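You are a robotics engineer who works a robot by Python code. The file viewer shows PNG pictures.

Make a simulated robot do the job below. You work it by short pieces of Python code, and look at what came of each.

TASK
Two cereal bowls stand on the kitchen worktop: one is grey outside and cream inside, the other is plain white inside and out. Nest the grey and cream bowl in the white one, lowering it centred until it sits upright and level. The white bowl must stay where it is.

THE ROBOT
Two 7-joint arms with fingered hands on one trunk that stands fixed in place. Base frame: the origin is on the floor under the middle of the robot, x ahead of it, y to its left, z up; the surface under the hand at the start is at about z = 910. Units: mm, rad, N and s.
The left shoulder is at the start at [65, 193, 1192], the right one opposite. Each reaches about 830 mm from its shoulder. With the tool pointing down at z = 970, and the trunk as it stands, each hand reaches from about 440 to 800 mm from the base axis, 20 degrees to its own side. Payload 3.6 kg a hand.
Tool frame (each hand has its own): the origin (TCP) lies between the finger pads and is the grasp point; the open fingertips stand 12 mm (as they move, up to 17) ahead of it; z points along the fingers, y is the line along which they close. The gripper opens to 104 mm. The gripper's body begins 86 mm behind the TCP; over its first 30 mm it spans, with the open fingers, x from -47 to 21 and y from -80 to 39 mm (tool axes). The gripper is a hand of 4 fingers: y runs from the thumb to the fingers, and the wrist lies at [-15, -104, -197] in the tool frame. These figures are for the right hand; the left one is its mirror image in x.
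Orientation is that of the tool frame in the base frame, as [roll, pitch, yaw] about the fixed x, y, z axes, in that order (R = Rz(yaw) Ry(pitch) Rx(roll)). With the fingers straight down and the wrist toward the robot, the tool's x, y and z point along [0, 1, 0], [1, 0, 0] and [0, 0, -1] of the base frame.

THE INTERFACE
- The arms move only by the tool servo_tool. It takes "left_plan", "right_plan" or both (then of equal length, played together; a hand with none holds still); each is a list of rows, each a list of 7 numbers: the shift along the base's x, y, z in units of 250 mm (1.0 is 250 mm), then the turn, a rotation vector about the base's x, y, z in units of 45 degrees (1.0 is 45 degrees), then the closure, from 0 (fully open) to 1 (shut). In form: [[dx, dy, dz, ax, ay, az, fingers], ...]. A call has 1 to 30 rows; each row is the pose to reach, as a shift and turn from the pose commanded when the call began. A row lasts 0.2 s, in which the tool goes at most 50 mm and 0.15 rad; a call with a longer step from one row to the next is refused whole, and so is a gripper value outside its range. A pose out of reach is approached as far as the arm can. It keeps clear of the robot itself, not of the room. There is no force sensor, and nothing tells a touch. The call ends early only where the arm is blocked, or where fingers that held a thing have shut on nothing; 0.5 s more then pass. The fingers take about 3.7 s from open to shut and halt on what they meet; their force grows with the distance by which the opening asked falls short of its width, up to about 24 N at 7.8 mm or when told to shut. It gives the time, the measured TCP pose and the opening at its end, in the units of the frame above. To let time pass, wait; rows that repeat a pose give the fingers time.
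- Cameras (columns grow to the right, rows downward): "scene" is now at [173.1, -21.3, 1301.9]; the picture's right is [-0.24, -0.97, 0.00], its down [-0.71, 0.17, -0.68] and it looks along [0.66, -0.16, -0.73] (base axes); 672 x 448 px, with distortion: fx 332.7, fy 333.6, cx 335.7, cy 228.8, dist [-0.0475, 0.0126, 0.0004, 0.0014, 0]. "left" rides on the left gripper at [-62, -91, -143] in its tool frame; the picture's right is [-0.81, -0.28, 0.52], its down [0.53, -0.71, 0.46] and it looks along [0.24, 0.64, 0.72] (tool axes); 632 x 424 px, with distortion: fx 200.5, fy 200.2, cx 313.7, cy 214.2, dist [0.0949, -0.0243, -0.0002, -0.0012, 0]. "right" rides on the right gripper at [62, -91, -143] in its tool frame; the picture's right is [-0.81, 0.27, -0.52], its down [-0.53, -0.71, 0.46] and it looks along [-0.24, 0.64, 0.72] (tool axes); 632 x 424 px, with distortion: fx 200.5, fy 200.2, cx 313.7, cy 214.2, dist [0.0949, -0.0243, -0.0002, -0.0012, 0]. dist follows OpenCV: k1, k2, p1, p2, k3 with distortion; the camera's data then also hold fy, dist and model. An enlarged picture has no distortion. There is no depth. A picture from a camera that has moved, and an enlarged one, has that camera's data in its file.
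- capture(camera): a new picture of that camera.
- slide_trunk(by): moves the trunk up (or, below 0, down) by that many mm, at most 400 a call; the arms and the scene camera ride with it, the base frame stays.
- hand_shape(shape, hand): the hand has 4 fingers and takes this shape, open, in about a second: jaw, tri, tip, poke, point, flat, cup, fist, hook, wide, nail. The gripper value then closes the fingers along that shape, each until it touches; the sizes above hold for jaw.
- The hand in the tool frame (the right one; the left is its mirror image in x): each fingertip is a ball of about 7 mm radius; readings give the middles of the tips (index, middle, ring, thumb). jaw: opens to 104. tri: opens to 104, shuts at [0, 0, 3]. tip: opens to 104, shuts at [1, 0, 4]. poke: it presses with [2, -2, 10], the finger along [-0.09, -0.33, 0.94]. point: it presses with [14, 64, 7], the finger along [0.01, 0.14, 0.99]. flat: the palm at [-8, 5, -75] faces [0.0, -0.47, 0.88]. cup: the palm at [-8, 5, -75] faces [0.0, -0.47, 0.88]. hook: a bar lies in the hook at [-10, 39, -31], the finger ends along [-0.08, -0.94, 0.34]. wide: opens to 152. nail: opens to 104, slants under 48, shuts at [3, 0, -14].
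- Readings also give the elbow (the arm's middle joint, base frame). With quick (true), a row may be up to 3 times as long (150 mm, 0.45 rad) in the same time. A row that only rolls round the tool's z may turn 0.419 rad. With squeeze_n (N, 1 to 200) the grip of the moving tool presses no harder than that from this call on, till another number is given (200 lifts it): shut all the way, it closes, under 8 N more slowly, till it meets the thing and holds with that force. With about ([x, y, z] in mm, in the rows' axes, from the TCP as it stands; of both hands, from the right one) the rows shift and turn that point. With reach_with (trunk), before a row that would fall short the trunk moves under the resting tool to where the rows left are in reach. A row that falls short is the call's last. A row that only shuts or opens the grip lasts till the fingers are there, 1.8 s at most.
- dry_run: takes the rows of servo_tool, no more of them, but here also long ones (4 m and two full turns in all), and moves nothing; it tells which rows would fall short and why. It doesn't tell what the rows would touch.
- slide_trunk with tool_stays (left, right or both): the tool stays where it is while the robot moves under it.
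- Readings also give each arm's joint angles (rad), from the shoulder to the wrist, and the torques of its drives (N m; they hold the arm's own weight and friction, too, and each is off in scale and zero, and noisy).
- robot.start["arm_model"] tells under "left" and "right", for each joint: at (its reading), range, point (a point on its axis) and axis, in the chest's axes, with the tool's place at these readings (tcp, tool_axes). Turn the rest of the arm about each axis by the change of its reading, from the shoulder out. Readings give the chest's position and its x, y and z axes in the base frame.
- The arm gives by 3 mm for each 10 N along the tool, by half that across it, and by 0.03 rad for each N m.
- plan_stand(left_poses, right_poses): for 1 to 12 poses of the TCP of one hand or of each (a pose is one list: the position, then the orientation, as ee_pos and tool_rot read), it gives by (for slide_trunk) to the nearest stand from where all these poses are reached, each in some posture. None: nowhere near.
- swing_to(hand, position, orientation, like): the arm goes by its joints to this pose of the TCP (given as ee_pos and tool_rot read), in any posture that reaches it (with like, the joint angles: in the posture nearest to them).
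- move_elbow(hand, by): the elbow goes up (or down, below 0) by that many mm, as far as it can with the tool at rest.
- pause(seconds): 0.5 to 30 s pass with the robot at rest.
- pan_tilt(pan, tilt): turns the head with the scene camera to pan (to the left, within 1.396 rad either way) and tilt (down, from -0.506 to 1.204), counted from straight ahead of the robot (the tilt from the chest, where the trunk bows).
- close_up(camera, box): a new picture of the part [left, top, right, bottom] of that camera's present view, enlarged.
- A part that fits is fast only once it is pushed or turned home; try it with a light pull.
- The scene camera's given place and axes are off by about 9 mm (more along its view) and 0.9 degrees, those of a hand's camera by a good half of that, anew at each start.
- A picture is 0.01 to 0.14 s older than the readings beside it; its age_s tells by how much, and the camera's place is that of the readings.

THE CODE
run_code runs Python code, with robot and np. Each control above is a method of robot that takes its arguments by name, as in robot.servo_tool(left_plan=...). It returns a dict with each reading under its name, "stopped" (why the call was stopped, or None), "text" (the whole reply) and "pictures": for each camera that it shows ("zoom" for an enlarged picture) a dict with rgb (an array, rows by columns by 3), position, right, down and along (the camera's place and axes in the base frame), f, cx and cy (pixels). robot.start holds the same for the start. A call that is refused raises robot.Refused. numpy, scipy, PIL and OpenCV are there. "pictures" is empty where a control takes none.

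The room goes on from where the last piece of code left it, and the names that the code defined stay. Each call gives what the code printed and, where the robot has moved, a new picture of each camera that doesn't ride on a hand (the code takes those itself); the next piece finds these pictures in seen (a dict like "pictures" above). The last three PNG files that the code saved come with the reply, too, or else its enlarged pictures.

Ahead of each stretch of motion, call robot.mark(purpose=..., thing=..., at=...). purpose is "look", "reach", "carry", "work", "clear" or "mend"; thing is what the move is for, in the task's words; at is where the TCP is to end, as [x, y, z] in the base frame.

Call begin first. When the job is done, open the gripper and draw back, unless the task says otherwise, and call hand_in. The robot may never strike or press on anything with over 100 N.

Request:
begin()

```text
The code runs in /workdir/runs/start0.
clock: 0.0
left_ee_pos: [447.1, 158.4, 1264.6]
left_tool_rot: [-3.14, 0.001, 1.571]
left_gripper_width: 103.5
left_shape: jaw
left_fingertips: [[-5.8, 57.9, 2.9], [10.9, 59.6, 3.9], [28.3, 59.1, 0.2], [0.3, -59.3, 3.0]]
left_joint angles: [2.466, 0.824, -1.152, 1.936, 1.532, -1.868, 1.075]
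left_joint torques: [11.88, -2.03, 5.33, -2.57, -0.75, 0.2, -0.18]
left_elbow: [267.5, 403.5, 1303.5]
right_ee_pos: [433.2, -265.2, 1238.9]
right_tool_rot: [3.141, -0.001, 1.571]
right_gripper_width: 103.4
right_shape: jaw
right_fingertips: [[5.8, 57.9, 2.5], [-11.2, 58.6, 4.4], [-27.3, 59.0, 0.0], [0.4, -59.0, 1.8]]
right_joint angles: [0.468, 2.213, 0.483, 2.014, 1.953, -1.148, 0.712]
right_joint torques: [7.18, 6.21, 4.27, -5.04, -0.48, 0.81, 0.11]
right_elbow: [92.5, -435.4, 1388.9]
trunk travel left (down, up): [-424.0, 112.0]
chest position: [47.0, 0.1, 1201.9]
chest axes: [[0.898, 0.0, -0.44], [0.0, 1.0, 0.0], [0.44, 0.0, 0.898]]
head pan, tilt: [-0.243, 0.817]
at 0 s; pictures: scene
```

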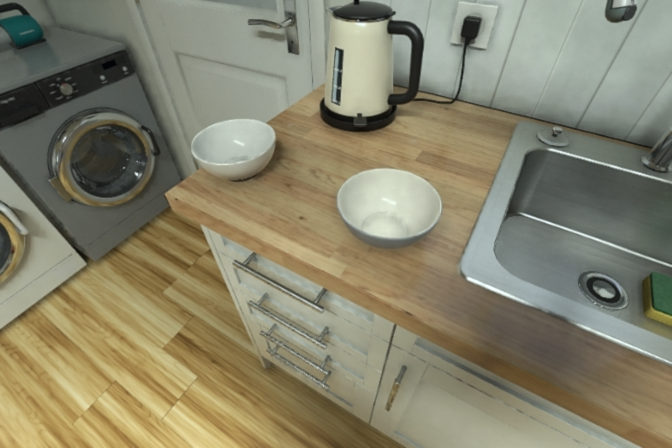

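```python
import cv2, json
from PIL import Image
S=robot.start
print(S.keys())
print({k:(v if k!='rgb' else v.shape) for k,v in S['pictures']['scene'].items()})
print(json.dumps(S['arm_model'],default=str))
zg=robot.close_up(camera='scene',box=[320,150,460,260])
zw=robot.close_up(camera='scene',box=[175,100,295,195])
for n,z in (('zg',zg),('zw',zw)):
    p=z['pictures']['zoom']; print({k:(v if k!='rgb' else v.shape) for k,v in p.items()})
    Image.fromarray(p['rgb']).save(n+'.png')
cl=robot.capture(camera='left'); cr=robot.capture(camera='right')
Image.fromarray(np.vstack([cl['pictures']['left']['rgb'],cr['pictures']['right']['rgb']])).save('hands.png')
print(cr['text'])
```

```text
dict_keys(['stopped', 'text', 'clock', 'left_ee_pos', 'left_tool_rot', 'left_gripper_width', 'left_shape', 'left_fingertips', 'left_joint angles', 'left_joint torques', 'left_elbow', 'right_ee_pos', 'right_tool_rot', 'right_gripper_width', 'right_shape', 'right_fingertips', 'right_joint angles', 'right_joint torques', 'right_elbow', 'trunk travel left (down, up)', 'chest position', 'chest axes', 'head pan, tilt', 'pictures', 'arm_model'])
{'position': array([ 173.1,  -21.3, 1301.9]), 'right': array([-0.2399, -0.9708,  0.    ]), 'down': array([-0.7076,  0.1748, -0.6847]), 'along': array([ 0.6647, -0.1643, -0.7289]), 'f': 332.7, 'cx': 335.7, 'cy': 228.8, 'fy': 333.6, 'dist': array([-0.0475,  0.0126,  0.0004,  0.0014,  0.    ]), 'model': 'radial', 'age_s': 0.046, 'rgb': (448, 672, 3)}
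{"left": {"at": [2.46598, 0.82432, -1.15244, 1.93487, 1.53205, -1.86785, 1.07565], "range": [[-1.15192, 2.96706], [-0.40143, 2.56563], [-2.56563, 2.56563], [0.03491, 2.51327], [-2.86234, 2.86234], [-2.00713, 2.00713], [-3.00197, 3.00197]], "point": [[20.0, 124.6, 0.0], [20.0, 192.6, 0.0], [59.7, 261.3, 49.6], [155.5, 403.5, 188.0], [163.0, 339.6, 260.1], [152.2, 174.8, 365.4], [201.2, 174.8, 340.5]], "axis": [[0.0, -1.0, 0.0], [-0.7803, 0.0, 0.6254], [-0.4247, -0.7341, -0.5299], [0.8995, -0.2758, -0.3388], [0.0554, 0.8413, -0.5378], [-0.3982, -0.4753, -0.7846], [-0.8918, 0.0001, 0.4525]], "slides": [false, false, false, false, false, false, false], "tcp": [332.7, 159.8, 234.2], "tool_axes": [[0.0, 1.0, -0.0002], [0.8981, 0.0001, 0.4399], [0.4399, -0.0001, -0.8981]]}, "right": {"at": [0.46757, 2.21325, 0.48363, 2.01463, 1.95233, -1.14825, 0.7114], "range": [[-1.15192, 2.96706], [-0.40143, 2.56563], [-2.56563, 2.56563], [0.03491, 2.51327], [-2.86234, 2.86234], [-2.00713, 2.00713], [-3.00197, 3.00197]], "point": [[20.0, -124.6, 0.0], [20.0, -192.6, 0.0], [-5.3, -267.6, 50.1], [-46.1, -434.3, 188.2], [17.0, -397.0, 251.2], [149.9, -280.4, 335.5], [198.9, -280.4, 310.6]], "axis": [[0.0, -1.0, 0.0], [-0.8926, 0.0, -0.4508], [-0.2701, -0.8006, 0.5349], [-0.7346, 0.5305, 0.4231], [0.6781, 0.5954, 0.4308], [0.2952, -0.7575, 0.5823], [0.8919, -0.0001, -0.4522]], "slides": [false, false, false, false, false, false, false], "tcp": [330.5, -265.4, 204.4], "tool_axes": [[0.0001, 1.0, 0.0], [0.8979, -0.0001, 0.4402], [0.4402, 0.0, -0.8979]]}}
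{'position': array([ 173.1,  -21.3, 1301.9]), 'right': array([-0.2399, -0.9708,  0.    ]), 'down': array([-0.7076,  0.1748, -0.6847]), 'along': array([ 0.6647, -0.1643, -0.7289]), 'f': 1348.2, 'cx': 114.1, 'cy': 321.2, 'age_s': 0.046, 'rgb': (448, 672, 3)}
{'position': array([ 173.1,  -21.3, 1301.9]), 'right': array([-0.2399, -0.9708,  0.    ]), 'down': array([-0.7076,  0.1748, -0.6847]), 'along': array([ 0.6647, -0.1643, -0.7289]), 'f': 1534.2, 'cx': 807.9, 'cy': 603.6, 'age_s': 0.046, 'rgb': (448, 672, 3)}
taken
at 0 s; pictures: zg.png, zw.png, hands.png
```

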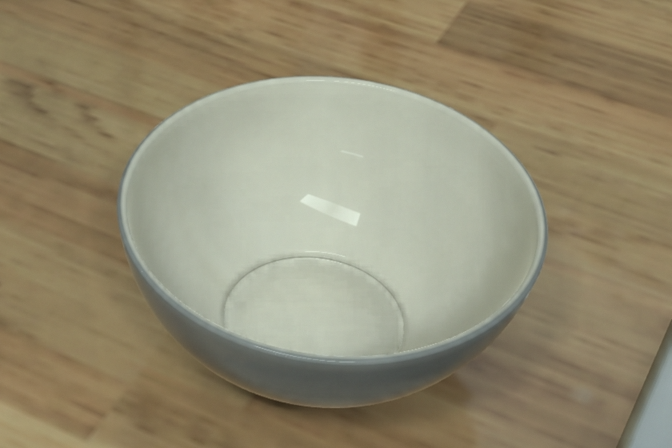

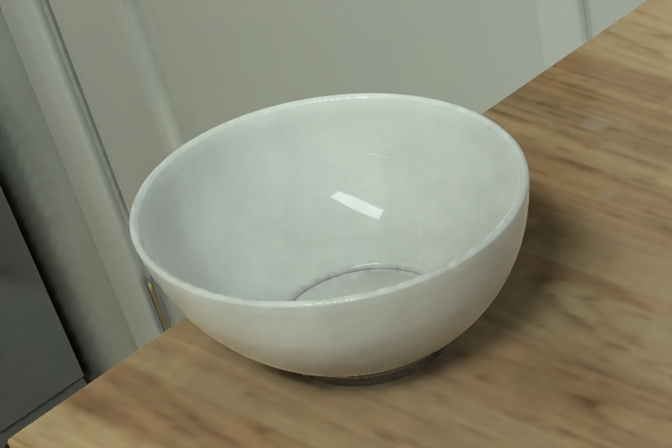

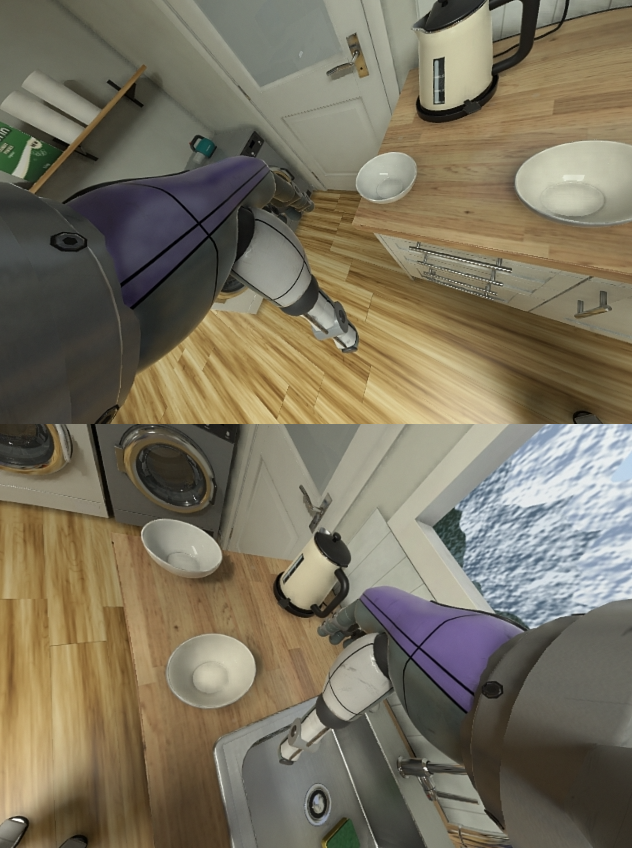

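```python
Z={}
Z['sg']=zg['pictures']['zoom'];Z['sw']=zw['pictures']['zoom']
Z['rg']=robot.close_up(camera='right',box=[150,195,275,295])['pictures']['zoom']
Z['rw']=robot.close_up(camera='right',box=[125,80,240,165])['pictures']['zoom']
Z['lw']=robot.close_up(camera='left',box=[335,140,440,215])['pictures']['zoom']
Z['lg']=robot.close_up(camera='left',box=[500,125,632,240])['pictures']['zoom']
for k in Z: 
    print(k,{a:(v if a!='rgb' else v.shape) for a,v in Z[k].items()})
Image.fromarray(np.vstack([np.hstack([Z['rg']['rgb'],Z['rw']['rgb']]),np.hstack([Z['lg']['rgb'],Z['lw']['rgb']])])).save('z4.png')
```

```text
sg {'position': array([ 173.1,  -21.3, 1301.9]), 'right': array([-0.2399, -0.9708,  0.    ]), 'down': array([-0.7076,  0.1748, -0.6847]), 'along': array([ 0.6647, -0.1643, -0.7289]), 'f': 1348.2, 'cx': 114.1, 'cy': 321.2, 'age_s': 0.046, 'rgb': (448, 672, 3)}
sw {'position': array([ 173.1,  -21.3, 1301.9]), 'right': array([-0.2399, -0.9708,  0.    ]), 'down': array([-0.7076,  0.1748, -0.6847]), 'along': array([ 0.6647, -0.1643, -0.7289]), 'f': 1534.2, 'cx': 807.9, 'cy': 603.6, 'age_s': 0.046, 'rgb': (448, 672, 3)}
rg {'position': array([ 341.7, -203. , 1383. ]), 'right': array([ 0.2749, -0.8103,  0.5175]), 'down': array([-0.7129, -0.5329, -0.4558]), 'along': array([ 0.6451, -0.2437, -0.7242]), 'f': 856.4, 'cx': 729.6, 'cy': 81.5, 'age_s': 0.028, 'rgb': (421, 632, 3)}
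rw {'position': array([ 341.7, -203. , 1383. ]), 'right': array([ 0.2749, -0.8103,  0.5175]), 'down': array([-0.7129, -0.5329, -0.4558]), 'along': array([ 0.6451, -0.2437, -0.7242]), 'f': 1025.9, 'cx': 949.1, 'cy': 657.8, 'age_s': 0.028, 'rgb': (421, 632, 3)}
lw {'position': array([ 357.7,   97. , 1407.9]), 'right': array([-0.2759, -0.8103, -0.5171]), 'down': array([-0.7131,  0.5332, -0.4553]), 'along': array([ 0.6446,  0.2431, -0.7249]), 'f': 1139.8, 'cx': -92.5, 'cy': 416.8, 'age_s': 0.021, 'rgb': (421, 632, 3)}
lg {'position': array([ 357.7,   97. , 1407.9]), 'right': array([-0.2759, -0.8103, -0.5171]), 'down': array([-0.7131,  0.5332, -0.4553]), 'along': array([ 0.6446,  0.2431, -0.7249]), 'f': 780.7, 'cx': -576.2, 'cy': 326.0, 'age_s': 0.021, 'rgb': (421, 632, 3)}
at 0 s; pictures: z4.png
```

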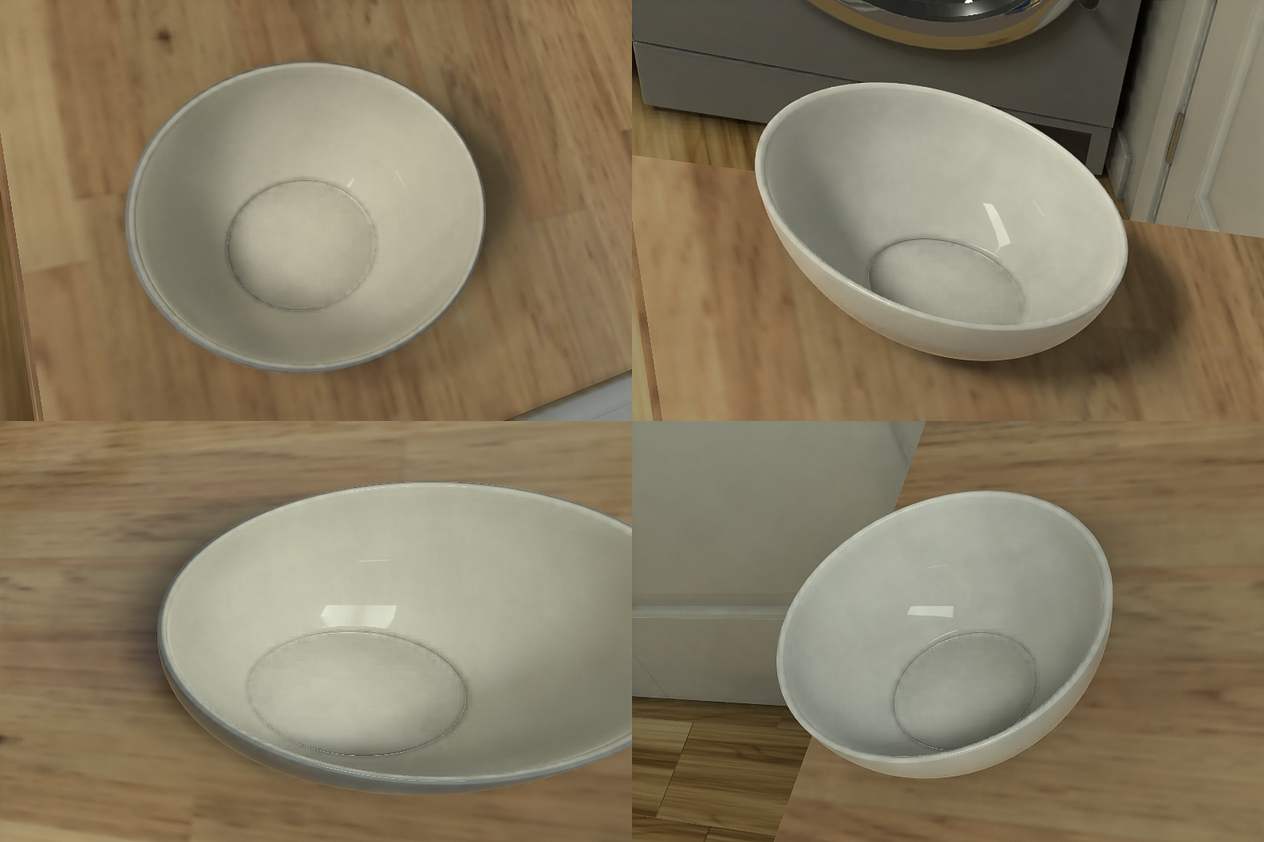

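```python
from scipy.optimize import least_squares
from scipy.spatial.transform import Rotation as Rot
def ray(p,uv):
    uv=np.atleast_2d(np.array(uv,float))
    if 'dist' in p and p.get('dist') is not None:
        K=np.array([[p['f'],0,p['cx']],[0,p.get('fy',p['f']),p['cy']],[0,0,1]])
        n=cv2.undistortPoints(uv.reshape(-1,1,2),K,np.array(p['dist'])).reshape(-1,2)
    else: n=(uv-[p['cx'],p['cy']])/p['f']
    d=n[:,:1]*p['right']+n[:,1:]*p['down']+p['along']
    return d/np.linalg.norm(d,axis=1,keepdims=True)
def proj(p,X):
    X=np.atleast_2d(X)-p['position']
    c=np.stack([X@p['right'],X@p['down'],X@p['along']],1)
    if 'dist' in p and p.get('dist') is not None:
        K=np.array([[p['f'],0,p['cx']],[0,p.get('fy',p['f']),p['cy']],[0,0,1]])
        return cv2.projectPoints(c,np.zeros(3),np.zeros(3),K,np.array(p['dist']))[0].reshape(-1,2)
    return c[:,:2]/c[:,2:]*p['f']+[p['cx'],p['cy']]
def onz(p,uv,z):
    d=ray(p,uv); return p['position']+d*((z-p['position'][2])/d[:,2:])
def circ(c,n=360):
    t=np.linspace(0,2*np.pi,n,endpoint=False)
    return np.stack([c[0]+c[3]*np.cos(t),c[1]+c[3]*np.sin(t),c[2]+0*t],1)
def fit2(P):
    A=np.c_[2*P[:,:2],np.ones(len(P))]; s=np.linalg.lstsq(A,(P[:,:2]**2).sum(1),rcond=None)[0]
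    r=np.sqrt(s[2]+s[0]**2+s[1]**2); return s[0],s[1],r,np.std(np.linalg.norm(P[:,:2]-s[:2],axis=1))
rim={
'sg':[(121,210),(133,162),(162,124),(221,93),(310,79),(400,91),(479,127),(527,180),(544,230),(533,276),(490,321),(420,351),(330,360),(240,342),(171,301),(133,255)],
'sw':[(133,225),(150,182),(200,138),(280,107),(360,96),(440,104),(500,131),(526,175),(513,216),(460,262),(400,287),(330,302),(260,304),(190,290),(148,261)],
'rg':[(130,215),(150,148),(210,91),(305,65),(400,89),(462,142),(483,210),(462,283),(400,342),(300,369),(210,347),(150,288)],
'rw':[(126,160),(140,120),(180,94),(235,86),(320,100),(400,137),(465,191),(492,250),(476,297),(430,322),(370,329),(290,315),(210,275),(150,218)],
'lg':[(163,210),(190,155),(260,103),(350,72),(440,63),(540,74),(620,102),(620,320),(540,346),(420,358),(310,344),(220,301),(178,255)],
'lw':[(148,240),(165,181),(220,123),(290,85),(360,73),(430,89),(470,133),(477,175),(456,237),(400,295),(330,331),(260,339),(195,320),(160,285)]}
floor={
'sg':[(222,315),(240,277),(305,256),(370,277),(402,315),(404,340)],
'sw':[(295,298),(330,276),(380,267),(420,273)],
'rg':[(227,245),(250,199),(305,180),(355,198),(376,242),(355,288),(300,310),(248,291)],
'rw':[(236,275),(255,247),(300,238),(355,252),(385,280),(394,305)],
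'lg':[(247,268),(280,227),(350,210),(425,229),(467,278),(440,320),(370,335),(290,318)],
'lw':[(262,283),(290,233),(350,211),(392,225),(404,255),(380,302),(320,329),(275,315)]}
for name,D in (('rim',rim),('floor',floor)):
  for b in 'gw':
    for z in ((950,965,980,995) if name=='rim' else (910,925)):
        print(name,b,z,[np.round(fit2(onz(Z[c+b],D[c+b],z)),1).tolist() for c in 'srl'])
    def res(c):
        return np.concatenate([np.linalg.norm(onz(Z[k+b],D[k+b],c[2])[:,:2]-c[:2],axis=1)-c[3] for k in 'srl'])
    r=least_squares(res,[500,0,970,70]);print('fit',r.x.round(1),r.fun.std())
```

```text
rim g 950 [[534.4, -197.1, 81.3, 0.7], [514.1, -176.5, 77.5, 0.5], [502.8, -204.6, 78.1, 1.5]]
rim g 965 [[519.0, -189.6, 77.9, 0.7], [508.1, -177.4, 74.8, 0.5], [498.1, -194.7, 75.5, 1.4]]
rim g 980 [[503.6, -182.1, 74.4, 0.6], [502.2, -178.3, 72.1, 0.5], [493.3, -184.9, 73.0, 1.4]]
rim g 995 [[488.2, -174.6, 70.9, 0.6], [496.2, -179.2, 69.4, 0.5], [488.5, -175.0, 70.4, 1.3]]
fit [ 494.6 -178.3  988.7   71.4] 2.5411710734233153
rim w 950 [[772.9, 36.5, 80.3, 0.5], [750.7, 47.5, 77.9, 1.5], [741.2, 19.8, 78.3, 0.7]]
rim w 965 [[747.3, 34.0, 76.8, 0.4], [736.5, 38.9, 75.2, 1.4], [728.6, 22.3, 75.8, 0.6]]
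rim w 980 [[721.8, 31.5, 73.4, 0.4], [722.4, 30.2, 72.5, 1.4], [716.0, 24.9, 73.2, 0.6]]
rim w 995 [[696.2, 29.1, 70.0, 0.4], [708.2, 21.5, 69.8, 1.3], [703.5, 27.4, 70.6, 0.6]]
fit [714.1  27.9 985.   72.1] 2.4609176468360516
floor g 910 [[512.2, -186.6, 36.3, 0.4], [507.8, -177.2, 34.8, 0.2], [497.3, -191.3, 35.1, 0.6]]
floor g 925 [[499.2, -180.3, 34.9, 0.3], [502.6, -178.0, 33.7, 0.2], [493.1, -182.6, 34.0, 0.5]]
fit [ 495.3 -178.4  931.7   33.5] 2.811459268488278
floor w 910 [[739.7, 32.5, 35.0, 0.1], [736.3, 37.1, 35.2, 0.6], [726.2, 23.3, 35.1, 0.7]]
floor w 925 [[718.0, 30.5, 33.7, 0.1], [723.8, 29.4, 34.1, 0.6], [715.1, 25.5, 34.0, 0.7]]
fit [-255920.5 -161704.1     971.5  303318.6] 16.722895823907354
at 0 s; pictures: none, as the robot has not moved
```

```python
from scipy.ndimage import map_coordinates, gaussian_filter
from scipy.interpolate import splprep, splev
def refine(p,pts,closed=True,n=120,w=6,sig=0.8):
    pts=np.array(pts,float)
    if closed: pts=np.vstack([pts,pts[:1]])
    tck,u=splprep(pts.T,s=len(pts)*1.0,per=closed,k=3)
    uu=np.linspace(0,1,n,endpoint=not closed)
    P=np.array(splev(uu,tck)).T; T=np.array(splev(uu,tck,der=1)).T; T/=np.linalg.norm(T,axis=1,keepdims=True)
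    N=np.c_[T[:,1],-T[:,0]]
    lab=cv2.cvtColor(p['rgb'].astype(np.float32)/255,cv2.COLOR_RGB2Lab)*[1,2,2]
    lab=gaussian_filter(lab,(sig,sig,0))
    s=np.arange(-w,w+.01,0.25); out=[]
    for a,nn,t in zip(P,N,T):
        v=0
        for o in (-2,0,2):
            q=a+o*t+s[:,None]*nn
            v=v+np.stack([map_coordinates(lab[...,c],[q[:,1],q[:,0]],order=1,mode='nearest') for c in range(3)],1)
        g=np.linalg.norm(np.gradient(gaussian_filter(v,(2,0)),axis=0),axis=1)
        out.append(a+s[np.argmax(g)]*nn)
    return np.array(out)
sil0={
'sw':[(130,228),(146,180),(198,135),(280,104),(360,93),(440,101),(502,128),(529,175),(522,238),(500,287),(470,325),(430,355),(380,372),(330,377),(280,371),(230,351),(190,323),(160,290),(140,260)],
'sg':[(118,210),(130,160),(160,122),(220,90),(310,76),(400,88),(480,124),(530,178),(548,230),(542,265),(522,303),(490,345),(440,381),(390,401),(330,408),(270,399),(220,378),(180,345),(145,297),(125,250)],
'rg':[(125,215),(147,146),(208,88),(305,62),(401,87),(464,140),(486,210),(465,285),(402,346),(300,374),(208,351),(146,290)],
'rw':[(123,160),(137,118),(179,91),(235,83),(320,97),(401,134),(467,189),(496,250),(480,302),(440,340),(365,360),(290,349),(215,310),(160,252),(133,205)],
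'lw':[(145,240),(162,179),(218,120),(289,82),(360,70),(431,86),(473,131),(480,175),(468,235),(430,292),(365,338),(280,357),(215,340),(160,291)],
'lg':[(628,102),(540,72),(440,61),(350,69),(258,100),(187,152),(157,210),(170,262),(215,318),(300,357),(420,373),(530,361),(628,328)]}
sil={k:refine(Z[k],v,closed=(k!='lg')) for k,v in sil0.items()}
ims=[]
for k in ['sg','sw','rg','rw','lg','lw']:
    im=Z[k]['rgb'].copy()
    for q in sil[k]: cv2.circle(im,tuple(np.round(q).astype(int)),1,(255,0,0),-1)
    ims.append(im[:421,:632])
Image.fromarray(np.vstack([np.hstack(ims[i:i+2]) for i in (0,2,4)])).save('sil.png')
for k in sil:
    zr=986
    c=fit2(onz(Z[k],rim[k],zr))
    print(k,np.round(c,1),[ (d,round(float(np.sort(np.linalg.norm(onz(Z[k],sil[k],zr-d)[:,:2]-c[:2],axis=1))[2]),1)) for d in (0,5,10,15,20,25,30,40,50,55,60,65)])
c=fit2(onz(Z['sw'],rim['sw'],986))
for z in (905,910,915,920): print(z,np.linalg.norm(onz(Z['sw'],[(320,382),(350,386),(400,379),(430,365),(443,351)],z)[:,:2]-c[:2],axis=1).round(1))
```

```text
sw [7.115e+02 3.050e+01 7.210e+01 4.000e-01] [(0, 73.6), (5, 72.9), (10, 72.0), (15, 70.8), (20, 69.0), (25, 67.1), (30, 64.6), (40, 57.8), (50, 47.9), (55, 41.4), (60, 34.7), (65, 28.0)]
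sg [ 497.4 -179.1   73.     0.6] [(0, 74.0), (5, 73.5), (10, 72.3), (15, 71.2), (20, 69.1), (25, 66.9), (30, 64.4), (40, 57.9), (50, 50.5), (55, 46.3), (60, 42.1), (65, 37.9)]
rg [ 499.8 -178.7   71.1    0.5] [(0, 70.9), (5, 71.2), (10, 70.6), (15, 69.5), (20, 68.4), (25, 67.4), (30, 66.3), (40, 64.1), (50, 61.9), (55, 60.8), (60, 59.7), (65, 58.6)]
rw [716.7  26.7  71.4   1.4] [(0, 72.5), (5, 71.9), (10, 70.9), (15, 69.6), (20, 67.8), (25, 65.7), (30, 63.0), (40, 56.0), (50, 47.3), (55, 43.0), (60, 38.6), (65, 34.2)]
lw [7.11e+02 2.59e+01 7.22e+01 6.00e-01] [(0, 73.2), (5, 72.5), (10, 71.6), (15, 70.3), (20, 68.5), (25, 66.4), (30, 63.8), (40, 57.5), (50, 50.9), (55, 47.7), (60, 44.4), (65, 41.2)]
lg [ 491.4 -180.9   71.9    1.3] [(0, 73.0), (5, 72.1), (10, 71.2), (15, 70.0), (20, 68.6), (25, 66.6), (30, 64.1), (40, 58.8), (50, 53.4), (55, 50.7), (60, 48.0), (65, 45.3)]
905 [24.3 17.2 15.8 22.5 27.5]
910 [26.3 22.1 21.8 25.6 28.3]
915 [29.7 27.9 28.1 30.  30.6]
920 [34.1 33.9 34.6 35.1 34.1]
at 0 s; pictures: sil.png
```

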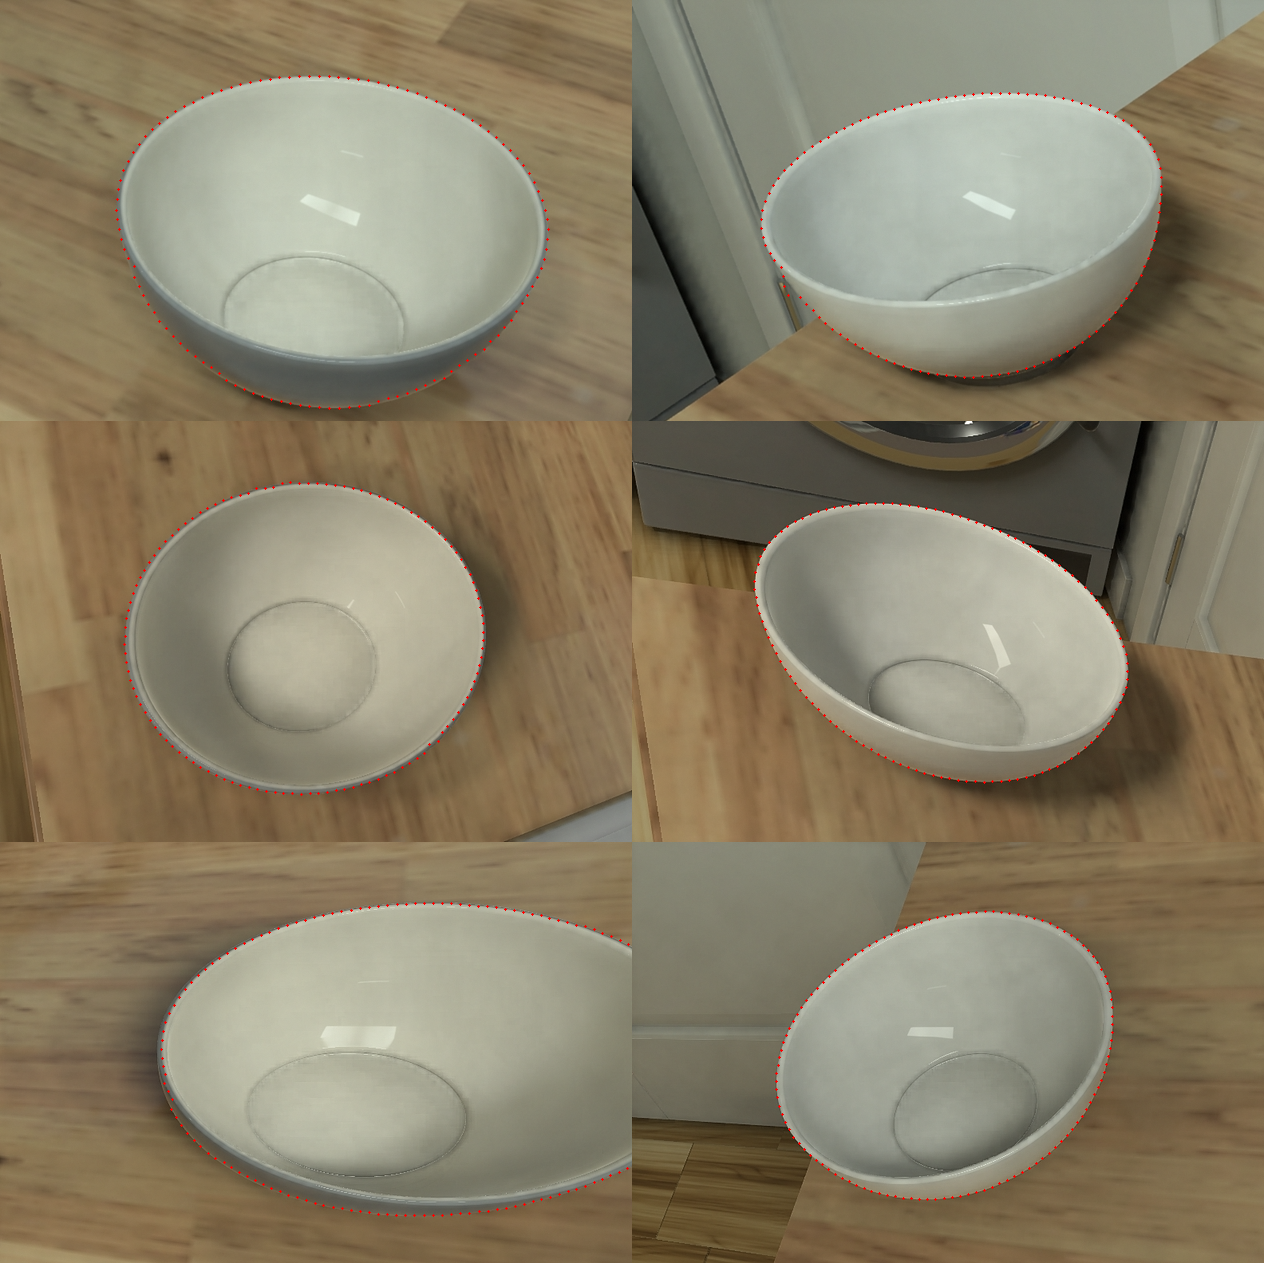

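```python
W={}
W['s']=robot.close_up(camera='scene',box=[170,90,500,310])['pictures']['zoom']
W['r']=robot.close_up(camera='right',box=[60,90,390,330])['pictures']['zoom']
W['l']=robot.close_up(camera='left',box=[350,70,632,270])['pictures']['zoom']
def ortho(p,z,x0,x1,y0,y1,res=1.0):
    xs=np.arange(x0,x1,res); ys=np.arange(y0,y1,res)
    X,Y=np.meshgrid(xs,ys,indexing='ij')
    uv=proj(p,np.c_[X.ravel(),Y.ravel(),np.full(X.size,z)]).reshape(X.shape+(2,)).astype(np.float32)
    return cv2.remap(p['rgb'],uv[...,0],uv[...,1],cv2.INTER_CUBIC)
O={k:ortho(W[k],915,300,950,-450,150) for k in W}
Image.fromarray(np.hstack([O[k][::-1,::-1] for k in 'srl'])).save('ortho.png')
```

```text
at 0 s; pictures: ortho.png
```

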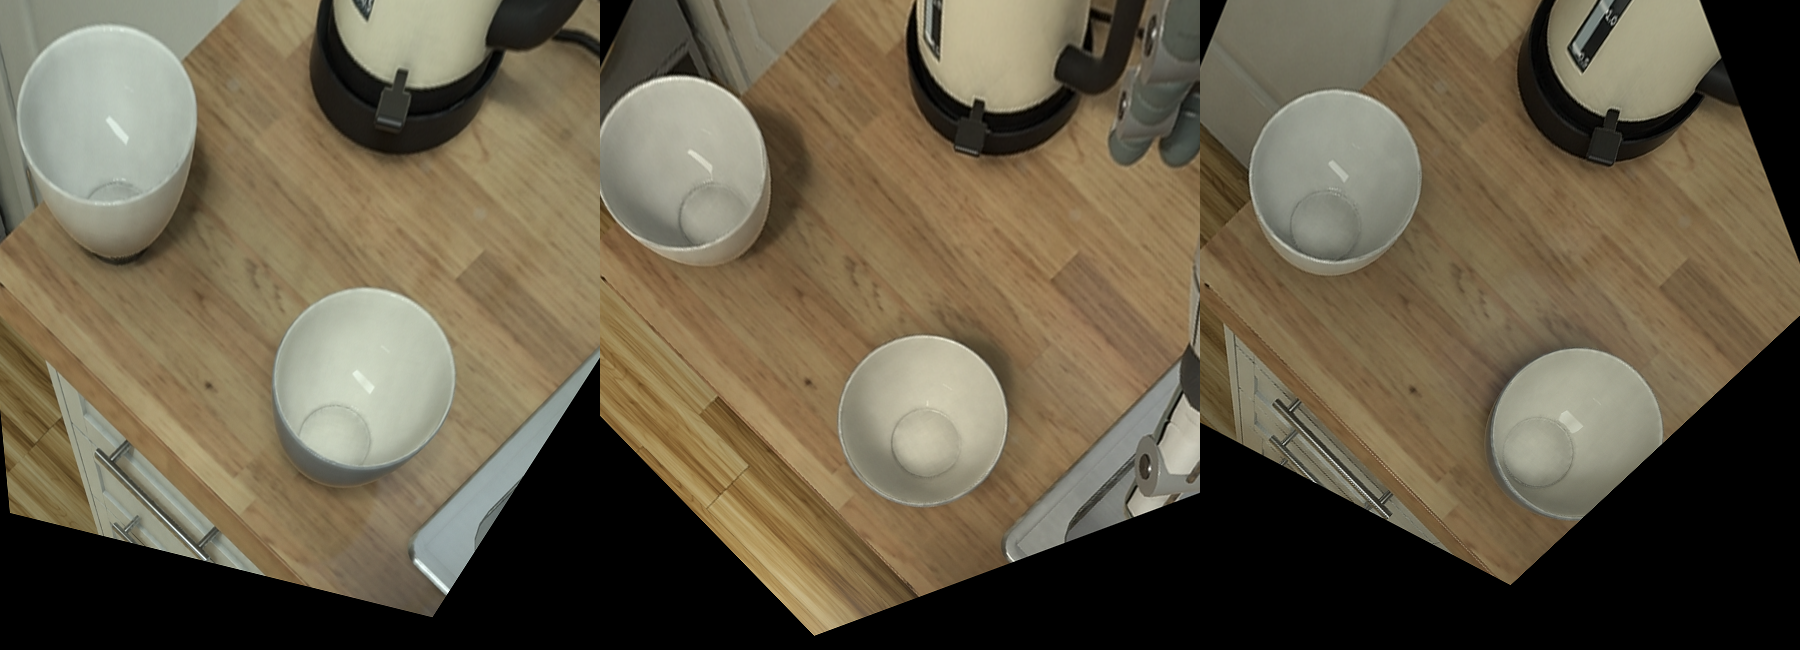

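```python
def hp(im):
    g=cv2.cvtColor(im,cv2.COLOR_RGB2GRAY).astype(np.float32)
    return gaussian_filter(g,1.2)-gaussian_filter(g,6)
def woodmask(im):
    h=cv2.cvtColor(im,cv2.COLOR_RGB2HSV); return (h[...,1]>70)&(h[...,2]>70)&(h[...,0]<25)
def match(A,B,i,j,h=22,s=16):
    if min(i,j)<h+s or i+h+s>=A.shape[0] or j+h+s>=A.shape[1]: return None
    r=cv2.matchTemplate(B[i-h-s:i+h+s+1,j-h-s:j+h+s+1],A[i-h:i+h+1,j-h:j+h+1],cv2.TM_CCOEFF_NORMED)
    a,b=np.unravel_index(r.argmax(),r.shape)
    if r.max()<0.75 or a in(0,2*s) or b in (0,2*s): return None
    g=np.array([r[a+1,b]-r[a-1,b],r[a,b+1]-r[a,b-1]])/2
    hab=(r[a+1,b+1]+r[a-1,b-1]-r[a+1,b-1]-r[a-1,b+1])/4
    H=np.array([[r[a+1,b]+r[a-1,b]-2*r[a,b],hab],[hab,r[a,b+1]+r[a,b-1]-2*r[a,b]]])
    d=-np.linalg.solve(H,g)
    if abs(d).max()>1.2: return None
    return np.array([i+a-s+d[0],j+b-s+d[1]])
Hh={k:hp(O[k]) for k in O}; M={k:cv2.erode(woodmask(O[k]).astype(np.uint8),np.ones((51,51))) for k in O}
pairs=[]
for a,b in ('sr','sl','rl'):
  n=0
  for i in range(40,620,28):
    for j in range(40,570,28):
        x,y=300+i,-450+j
        if x<520+y*1.06+40: continue
        if not(M[a][i,j] and M[b][i,j]): continue
        m=match(Hh[a],Hh[b],i,j)
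        if m is None: continue
        pairs.append((a,W[a],proj(W[a],[x,y,915.])[0],b,W[b],proj(W[b],[300+m[0],-450+m[1],915.])[0])); n+=1
  print(a,b,n)
def corr(p,e):
    R=np.stack([p['right'],p['down'],p['along']],1)
    R2=R@Rot.from_rotvec(e[3:]).as_matrix()
    q=dict(p); q['position']=p['position']+R@e[:3]; q['right'],q['down'],q['along']=R2.T
    return q
sig={'s':np.array([5,5,8,.009,.009,.009]),'r':np.array([3,3,4.5,.005,.005,.005]),'l':np.array([3,3,4.5,.005,.005,.005])}
def unpack(x):
    E={k:x[6*i:6*i+6]*sig[k] for i,k in enumerate('srl')}
    return E,x[18],dict(g=x[19:25],w=x[25:31])
circs=[(k[0],Z[k],k[1],'rim',rim[k]) for k in rim]+[(k[0],Z[k],k[1],'floor',floor[k]) for k in floor]
def resid(x):
    E,zt,B=unpack(x); r=[x[:18]]
    cache={}
    def C(c,p):
        if id(p) not in cache: cache[id(p)]=corr(p,E[c])
        return cache[id(p)]
    for a,pa,ua,b,pb,ub in pairs:
        r.append((onz(C(a,pa),ua,zt)-onz(C(b,pb),ub,zt))[0,:2]/0.7)
    for c,p,b,kind,uv in circs:
        z,R=(B[b][2:4] if kind=='rim' else B[b][4:6])
        r.append((np.linalg.norm(onz(C(c,p),uv,z)[:,:2]-B[b][:2],axis=1)-R)/0.7)
    return np.concatenate(r)
x0=np.r_[np.zeros(18),918,497,-178,986,72,930,34,714,28,986,72,930,34]
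sol=least_squares(resid,x0,loss='soft_l1')
E,zt,B=unpack(sol.x); np.set_printoptions(suppress=True,precision=3,linewidth=160)
print(sol.x[:18],zt,B,np.median(abs(sol.fun)),sol.fun.std())
print(np.sqrt(np.diag(np.linalg.inv(sol.jac.T@sol.jac)))[18:])
for c,p,b,kind,uv in circs:
    print(c,b,kind,np.round(fit2(onz(corr(p,E[c]),uv,B[b][2 if kind=='rim' else 4])),1))
```

```text
s r 78
s l 71
r l 86
[  1.559 -13.43    7.661   0.743  -0.284   1.216 -37.42   -2.074  -1.456  -1.389  -0.168  -0.364  45.222   0.19   -0.381  -1.026  -0.387   0.48 ] 1184.7160885252556 {'g': array([ 360.68 ,  -99.606, 1205.646,   22.641, 1187.631,   10.627]), 'w': array([ 429.622,  -34.675, 1205.481,   22.728, 1187.855,   10.651])} 0.08034960778748054 2.5119826952669424
[31.348 15.747 11.628 26.157  5.741 30.63   2.698 32.893 10.621 26.201  5.764 30.582  2.706]
s g rim [360.8 -99.5  22.7   0.1]
s w rim [429.8 -34.7  22.8   0.1]
r g rim [360.6 -99.8  22.6   0.2]
r w rim [429.4 -34.7  22.6   0.5]
l g rim [360.4 -99.7  22.5   0.4]
l w rim [429.5 -34.6  22.7   0.2]
s g floor [360.7 -99.4  10.8   0.1]
s w floor [429.9 -34.7  10.4   0. ]
r g floor [360.9 -99.7  10.6   0.1]
r w floor [430.  -34.8  10.7   0.2]
l g floor [360.6 -99.5  10.6   0.2]
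l w floor [429.5 -34.5  10.6   0.2]
at 0 s; pictures: none, as the robot has not moved
```

```python
def rob(r): return np.sign(r)*np.sqrt(2*(np.sqrt(1+r*r)-1))
def resid(x):
    E,zt,B=unpack(x); r=[]
    cache={}
    def C(c,p):
        if id(p) not in cache: cache[id(p)]=corr(p,E[c])
        return cache[id(p)]
    sc=72/B['g'][3]
    for a,pa,ua,b,pb,ub in pairs:
        r.append((onz(C(a,pa),ua,zt)-onz(C(b,pb),ub,zt))[0,:2]/0.7*sc)
    for c,p,b,kind,uv in circs:
        z,R=(B[b][2:4] if kind=='rim' else B[b][4:6])
        r.append((np.linalg.norm(onz(C(c,p),uv,z)[:,:2]-B[b][:2],axis=1)-R)/0.7*sc)
    return np.r_[x[:18],rob(np.concatenate(r))]
sol=least_squares(resid,x0,x_scale='jac')
E,zt,B=unpack(sol.x)
print(sol.x[:18],zt,B,np.median(abs(sol.fun)),sol.fun.std())
print(np.sqrt(np.diag(np.linalg.inv(sol.jac.T@sol.jac)))[18:])
for c,p,b,kind,uv in circs:
    print(c,b,kind,np.round(fit2(onz(corr(p,E[c]),uv,B[b][2 if kind=='rim' else 4])),1))
# fingertips as seen by the hand cameras
T={}
T['r']=robot.close_up(camera='right',box=[230,180,440,360])['pictures']['zoom']
T['l']=robot.close_up(camera='left',box=[220,180,430,360])['pictures']['zoom']
def Rof(rpy): return Rot.from_euler('xyz',rpy).as_matrix()
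def tips(st,h): return np.array(st[h+'_ee_pos'])+np.array(st[h+'_fingertips'])@Rof(st[h+'_tool_rot']).T
def drawtips(im,p,P,col):
    for X in P:
        d=X-p['position']; d/=np.linalg.norm(d); a=np.cross(d,[0.3,0.5,0.8]); a/=np.linalg.norm(a); b=np.cross(d,a)
        t=np.linspace(0,2*np.pi,40)[:,None]
        cv2.polylines(im,[np.round(proj(p,X+7*(np.cos(t)*a+np.sin(t)*b))*16).astype(np.int32)],True,col,1,cv2.LINE_AA,4)
ims=[]
for k,h in (('r','right'),('l','left')):
    im=T[k]['rgb'].copy(); drawtips(im,T[k],tips(S,h),(255,0,0)); drawtips(im,corr(T[k],E[k]),tips(S,h),(0,255,0)); ims.append(im)
Image.fromarray(np.hstack(ims)).save('tips.png')
```

```text
[ 0.254  0.892  0.744  0.646 -0.426  1.109 -0.186 -0.072 -1.348 -1.523 -0.473 -0.644  0.035 -0.733  0.689 -1.33  -0.55   0.321] 918.8493943014028 {'g': array([ 494.384, -177.089,  985.051,   71.832,  927.883,   33.677]), 'w': array([712.144,  28.883, 984.64 ,  72.025, 928.695,  33.652])} 0.21030472719302243 0.7424804854703462
[6.853 3.637 2.763 6.043 0.957 6.736 0.478 6.082 2.605 6.067 0.969 6.75  0.528]
s g rim [ 494.5 -176.9   72.     0.4]
s w rim [712.6  28.9  72.3   0.4]
r g rim [ 494.  -177.5   71.6    0.5]
r w rim [711.3  28.7  71.4   1.5]
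l g rim [ 493.4 -177.3   71.4    1.3]
l w rim [711.4  29.   71.7   0.6]
s g floor [ 494.3 -176.5   34.1    0.4]
s w floor [713.1  28.9  32.8   0.2]
r g floor [ 494.9 -177.2   33.6    0.2]
r w floor [713.4  28.4  33.8   0.6]
l g floor [ 493.9 -176.8   33.5    0.6]
l w floor [711.8  29.5  33.5   0.6]
at 0 s; pictures: tips.png
```

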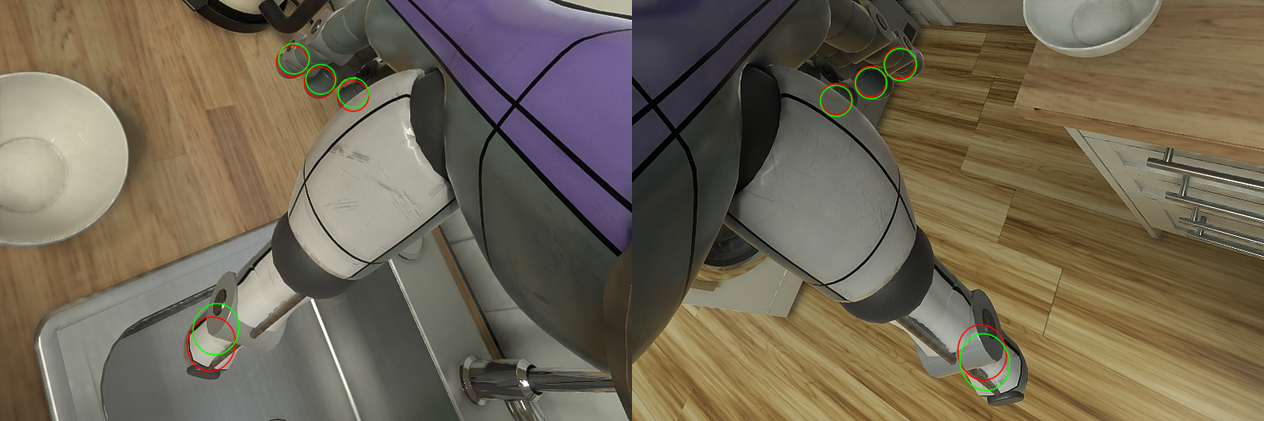

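```python
def gpose(c,phi,h,lean=12,pitch=0,r=70.5):
    phi,a=np.radians(phi),np.radians(lean); u=np.array([np.cos(phi),np.sin(phi),0]); k=np.array([0,0,1.])
    z=-np.cos(a)*k-np.sin(a)*u; y=-np.cos(a)*u+np.sin(a)*k; R=np.stack([np.cross(y,z),y,z],1)
    R=R@Rot.from_euler('y',np.radians(-pitch if h=='right' else pitch)).as_matrix()
    return np.array(c,float)+r*u,R
def P6(p): return list(map(float,np.r_[p[0],Rot.from_matrix(p[1]).as_euler('xyz')]))
G=np.array([494,-177,979.]); Wc=np.array([712,29,997.])
for pitch in (0,10,20,30):
  for lean in (12,0):
    ps={h:[gpose(G,s*90-15,h,lean,pitch),gpose(Wc+[0,0,70],s*90,h,lean,pitch),gpose(Wc,s*90,h,lean,pitch)] for h,s in (('left',1),('right',-1))}
    r=robot.plan_stand(left_poses=[P6(p) for p in ps['left']],right_poses=[P6(p) for p in ps['right']])
    print(pitch,lean,ps['right'][2][1][:,2],r['text'])
```

```text
0 12 [-0.     0.208 -0.978] by: None
0 0 [ 0.  0. -1.] by: None
10 12 [ 0.174  0.205 -0.963] by: None
10 0 [ 0.174  0.    -0.985] by: None
20 12 [ 0.342  0.195 -0.919] by: None
20 0 [ 0.342  0.    -0.94 ] by: None
30 12 [ 0.5    0.18  -0.847] by: -100.0
30 0 [ 0.5    0.    -0.866] by: -100.0
at 0 s; pictures: scene
```

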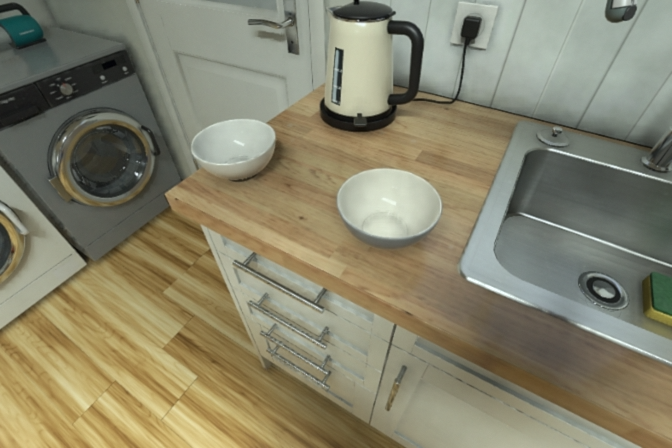

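```python
AM=S['arm_model']
def chest(st): return np.array(st['chest position']),np.array(st['chest axes']).T
def rotm(a,t):
    K=np.array([[0,-a[2],a[1]],[a[2],0,-a[0]],[-a[1],a[0],0]]); return np.eye(3)+np.sin(t)*K+(1-np.cos(t))*K@K
def fk(h,q,ch):
    m=AM[h]; R=ch[1].copy(); t=ch[0].copy(); pts=[]
    for i in range(7):
        a=np.array(m['axis'][i]); a/=np.linalg.norm(a); p=np.array(m['point'][i]); pts.append(R@p+t)
        Ri=rotm(a,q[i]-m['at'][i]); t=t+R@(p-Ri@p); R=R@Ri
    return R@np.array(m['tcp'])+t,R@np.array(m['tool_axes']).T,np.array(pts)
def ik(h,pose,ch,q0=None):
    m=AM[h]; rg=np.array(m['range']); q0=np.array(m['at']) if q0 is None else np.array(q0)
    def f(q):
        p,R,_=fk(h,q,ch); return np.r_[p-pose[0],200*Rot.from_matrix(R@pose[1].T).as_rotvec(),0.5*(q-q0)]
    r=least_squares(f,np.clip(q0,rg[:,0]+.031,rg[:,1]-.031),bounds=(rg[:,0]+.03,rg[:,1]-.03))
    return r.x,np.linalg.norm(r.fun[:6])
ch=chest(S)
for h in ('left','right'):
    p,R,pts=fk(h,AM[h]['at'],ch); print(p,R.round(2).tolist(),pts.round().tolist())
for pitch in (0,20,30,40):
  for lean in (12,):
    for h,s in (('left',1),('right',-1)):
        for nm,p in (('G',gpose(G,s*90-15,h,lean,pitch)),('Wh',gpose(Wc+[0,0,70],s*90,h,lean,pitch)),('W',gpose(Wc,s*90,h,lean,pitch))):
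            q,e=ik(h,p,ch); pts=fk(h,q,ch)[2]
            print(pitch,h,nm,q.round(2),round(e,1),pts[3].round(),pts[5].round())
```

```text
[ 448.813  159.9   1265.824] [[-0.0, 1.0, -0.0], [1.0, 0.0, -0.0], [-0.0, -0.0, -1.0]] [[65.0, 125.0, 1193.0], [65.0, 193.0, 1193.0], [122.0, 261.0, 1220.0], [269.0, 404.0, 1302.0], [308.0, 340.0, 1364.0], [344.0, 175.0, 1463.0], [377.0, 175.0, 1419.0]]
[ 433.725 -265.3   1240.031] [[0.0, 1.0, 0.0], [1.0, -0.0, 0.0], [-0.0, 0.0, -1.0]] [[65.0, -124.0, 1193.0], [65.0, -192.0, 1193.0], [64.0, -268.0, 1249.0], [88.0, -434.0, 1391.0], [173.0, -397.0, 1420.0], [329.0, -280.0, 1437.0], [362.0, -280.0, 1393.0]]
0 left G [ 1.64  0.17 -1.03  1.2   1.73 -1.33 -0.97] 0.0 [ 360.  222. 1090.] [ 564.   25. 1150.]
0 left Wh [ 2.03  0.14 -0.75  0.19  1.61 -1.52 -1.49] 41.9 [ 377.  217. 1215.] [ 664.  240. 1236.]
0 left W [ 1.92  0.14 -0.74  0.19  1.6  -1.45 -1.57] 41.1 [ 377.  216. 1181.] [ 666.  238. 1171.]
0 right G [-0.66  1.93  0.85  1.72  2.57 -0.85 -1.34] 0.0 [ 191. -477. 1234.] [ 453. -387. 1150.]
0 right Wh [-1.07  2.54  1.57  1.13  2.36 -0.89 -1.22] 91.5 [ 338. -346. 1204.] [ 601. -226. 1215.]
0 right W [-1.12  2.54  1.46  1.15  2.43 -0.79 -1.32] 92.8 [ 338. -346. 1188.] [ 598. -224. 1158.]
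20 left G [ 1.63  0.37 -1.17  1.6   1.56 -0.96 -0.89] 0.0 [ 346.  282. 1086.] [ 497.   42. 1144.]
20 left Wh [ 1.95  0.26 -0.89  0.47  1.74 -1.35 -1.54] 0.0 [ 373.  251. 1187.] [ 659.  241. 1232.]
20 left W [ 1.83  0.26 -0.88  0.48  1.75 -1.27 -1.63] 0.0 [ 370.  252. 1150.] [ 659.  241. 1162.]
20 right G [-0.44  1.77  0.65  2.01  2.23 -0.5  -1.27] 0.0 [ 140. -495. 1224.] [ 388. -368. 1144.]
20 right Wh [-1.08  2.54  1.57  1.21  2.22 -0.72 -1.3 ] 52.1 [ 338. -346. 1202.] [ 592. -207. 1211.]
20 right W [-1.12  2.54  1.43  1.22  2.35 -0.6  -1.44] 54.4 [ 338. -346. 1187.] [ 589. -207. 1150.]
30 left G [ 1.68  0.47 -1.33  1.75  1.42 -0.72 -0.79] 0.0 [ 342.  308. 1102.] [ 466.   48. 1132.]
30 left Wh [ 1.8   0.43 -0.88  0.92  1.7  -1.15 -1.42] 0.0 [ 354.  303. 1145.] [ 626.  239. 1220.]
30 left W [ 1.67  0.43 -0.87  0.91  1.7  -1.07 -1.52] 0.0 [ 347.  302. 1110.] [ 626.  239. 1150.]
30 right G [-0.27  1.7   0.45  2.14  1.93 -0.33 -1.12] 0.0 [ 119. -500. 1215.] [ 357. -357. 1132.]
30 right Wh [-1.09  2.54  1.57  1.25 -1.    0.62  1.82] 33.4 [ 338. -346. 1199.] [ 586. -197. 1205.]
30 right W [-1.12  2.54  1.41  1.26  2.31 -0.47 -1.5 ] 36.9 [ 338. -347. 1186.] [ 582. -198. 1142.]
40 left G [ 2.08  0.49 -1.88  1.87  0.92 -0.25 -0.13] 0.0 [ 353.  316. 1198.] [ 436.   52. 1115.]
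40 left Wh [ 1.71  0.54 -0.9   1.16  1.64 -0.95 -1.38] 0.0 [ 336.  333. 1123.] [ 597.  235. 1202.]
40 left W [ 1.58  0.52 -0.89  1.14  1.64 -0.87 -1.5 ] 0.0 [ 327.  329. 1088.] [ 597.  235. 1132.]
40 right G [ 0.05  1.76  0.02  2.24  0.98 -0.08 -0.3 ] 0.0 [ 115. -499. 1235.] [ 329. -346. 1115.]
40 right Wh [-1.11  2.54  1.57  1.29 -1.12  0.51  1.83] 16.0 [ 338. -346. 1194.] [ 579. -186. 1195.]
40 right W [-1.12  2.54  1.37  1.31 -0.85  0.33  1.59] 21.7 [ 338. -347. 1185.] [ 573. -188. 1129.]
at 0 s; pictures: none, as the robot has not moved
```

```python
def tri(obs):
    A=np.zeros((3,3));b=np.zeros(3)
    for p,uv in obs:
        d=ray(p,uv)[0]; Mx=np.eye(3)-np.outer(d,d); A+=Mx; b+=Mx@p['position']
    return np.linalg.solve(A,b)
sc0=S['pictures']['scene']; rc0=cr['pictures']['right']; lc0=cl['pictures']['left']
print('spout',tri([(corr(sc0,E['s']),(620,14)),(corr(rc0,E['r']),(403,342))]))
print('kettle top',tri([(corr(sc0,E['s']),(357,2)),(corr(rc0,E['r']),(337,113))]))
def cur(st,h): return np.array(st[h+'_ee_pos']),Rof(st[h+'_tool_rot'])
def row(p0,p,g): return list(map(float,np.r_[(p[0]-p0[0])/250,Rot.from_matrix(p[1]@p0[1].T).as_rotvec()/(np.pi/4),g]))
HS=(('left',1),('right',-1))
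for pitch in (25,30,35):
    ps={h:[gpose(G+[0,0,70],s*90-15,h,12,pitch),gpose(G,s*90-15,h,12,pitch),gpose(G+[0,0,85],s*90-15,h,12,pitch),gpose(Wc+[0,0,65],s*90,h,12,pitch),gpose(Wc,s*90,h,12,pitch)] for h,s in HS}
    print(pitch,[[robot.plan_stand(**{h+'_poses':[P6(p)]})['text'] for p in ps[h]] for h in ps])
    r=robot.dry_run(**{h+'_plan':[row(cur(S,h),p,0.6) for p in ps[h]] for h in ps})
    print(r['text'])
```

```text
spout [ 412.618 -354.399 1231.179]
kettle top [ 897.187 -243.545 1140.022]
25 [['by: 0.0', 'by: 0.0', 'by: 0.0', 'by: None', 'by: -100.0'], ['by: 0.0', 'by: 0.0', 'by: 0.0', 'by: None', 'by: -100.0']]
right hand would fall short: row 4, 5 (row 4: joint 2 at its end (1 is at the shoulder); short by 49.0 mm and 0.035 rad; another posture of the arm reaches the last pose; with reach_with the robot looks for a place from which the rows are in reach)
left fingertips at the last pose, as now bent (base frame): [[710.0, 43.0, 1004.0], [725.0, 43.0, 1011.0], [739.0, 45.0, 1021.0], [715.0, 158.0, 983.0]]
right fingertips at the last pose, as now bent (base frame): [[708.0, 16.0, 1004.0], [724.0, 16.0, 1010.0], [738.0, 14.0, 1021.0], [713.0, -99.0, 983.0]]
30 [['by: 0.0', 'by: 0.0', 'by: 0.0', 'by: 0.0', 'by: -100.0'], ['by: 0.0', 'by: 0.0', 'by: 0.0', 'by: 0.0', 'by: -100.0']]
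right hand would fall short: row 4, 5 (row 4: joint 2 at its end (1 is at the shoulder); short by 37.0 mm and 0.035 rad; another posture of the arm reaches the last pose; with reach_with the robot looks for a place from which the rows are in reach)
left fingertips at the last pose, as now bent (base frame): [[710.0, 43.0, 1004.0], [725.0, 44.0, 1011.0], [738.0, 45.0, 1023.0], [715.0, 158.0, 983.0]]
right fingertips at the last pose, as now bent (base frame): [[709.0, 16.0, 1004.0], [724.0, 16.0, 1011.0], [737.0, 13.0, 1023.0], [714.0, -99.0, 983.0]]
35 [['by: 0.0', 'by: 0.0', 'by: 0.0', 'by: -100.0', 'by: -100.0'], ['by: 0.0', 'by: 0.0', 'by: 0.0', 'by: -100.0', 'by: -100.0']]
right hand would fall short: row 4, 5 (row 4: joint 2 at its end (1 is at the shoulder); short by 25.0 mm and 0.017 rad; another posture of the arm reaches the last pose; with reach_with the robot looks for a place from which the rows are in reach)
left fingertips at the last pose, as now bent (base frame): [[711.0, 43.0, 1004.0], [725.0, 44.0, 1012.0], [737.0, 46.0, 1025.0], [715.0, 158.0, 983.0]]
right fingertips at the last pose, as now bent (base frame): [[709.0, 16.0, 1003.0], [724.0, 15.0, 1012.0], [736.0, 13.0, 1025.0], [714.0, -99.0, 983.0]]
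at 0 s; pictures: scene
```

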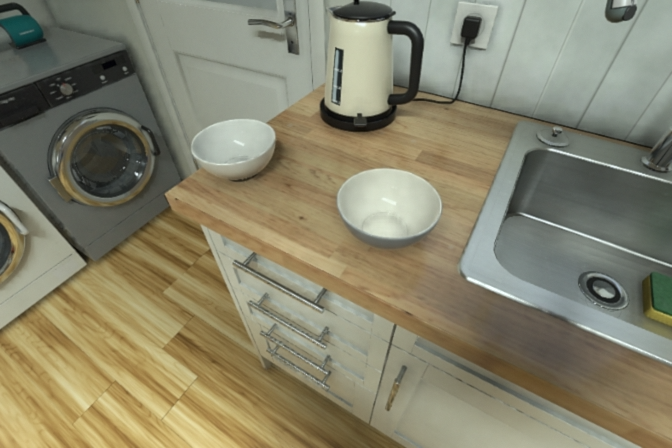

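```python
sC=corr(sc0,E['s']); rC=corr(rc0,E['r'])
print('tap base',onz(sC,(655,163),921),onz(rC,(403,342),921))
print('drain',tri([(sC,(603,290)),(rC,(317,379))]))
print('wall foot',onz(sC,[(430,93),(520,115),(640,146)],919))
print('front edge',onz(sC,[(167,192),(400,308),(660,432)],919))
for z in (1100,1130,1160,1190,1220): print(z,onz(sC,(620,14),z))
a=robot.close_up(camera='scene',box=[500,0,672,200])['pictures']['zoom']['rgb']
b=robot.close_up(camera='right',box=[330,250,632,424])['pictures']['zoom']['rgb']
Image.fromarray(np.hstack([a[:421],b[:421]])).save('tap.png')
```

```text
tap base [[ 532.788 -752.447  921.   ]] [[ 528.306 -748.026  921.   ]]
drain [ 384.948 -601.308  754.705]
wall foot [[ 924.757 -457.83   919.   ]
 [ 766.668 -612.395  919.   ]
 [ 590.957 -779.596  919.   ]]
front edge [[ 684.154  162.292  919.   ]
 [ 365.498 -151.648  919.   ]
 [ 166.68  -352.027  919.   ]]
1100 [[ 832.807 -839.747 1100.   ]]
1130 [[ 731.134 -713.735 1130.   ]]
1160 [[ 629.461 -587.724 1160.   ]]
1190 [[ 527.789 -461.712 1190.   ]]
1220 [[ 426.116 -335.7   1220.   ]]
at 0 s; pictures: tap.png
```

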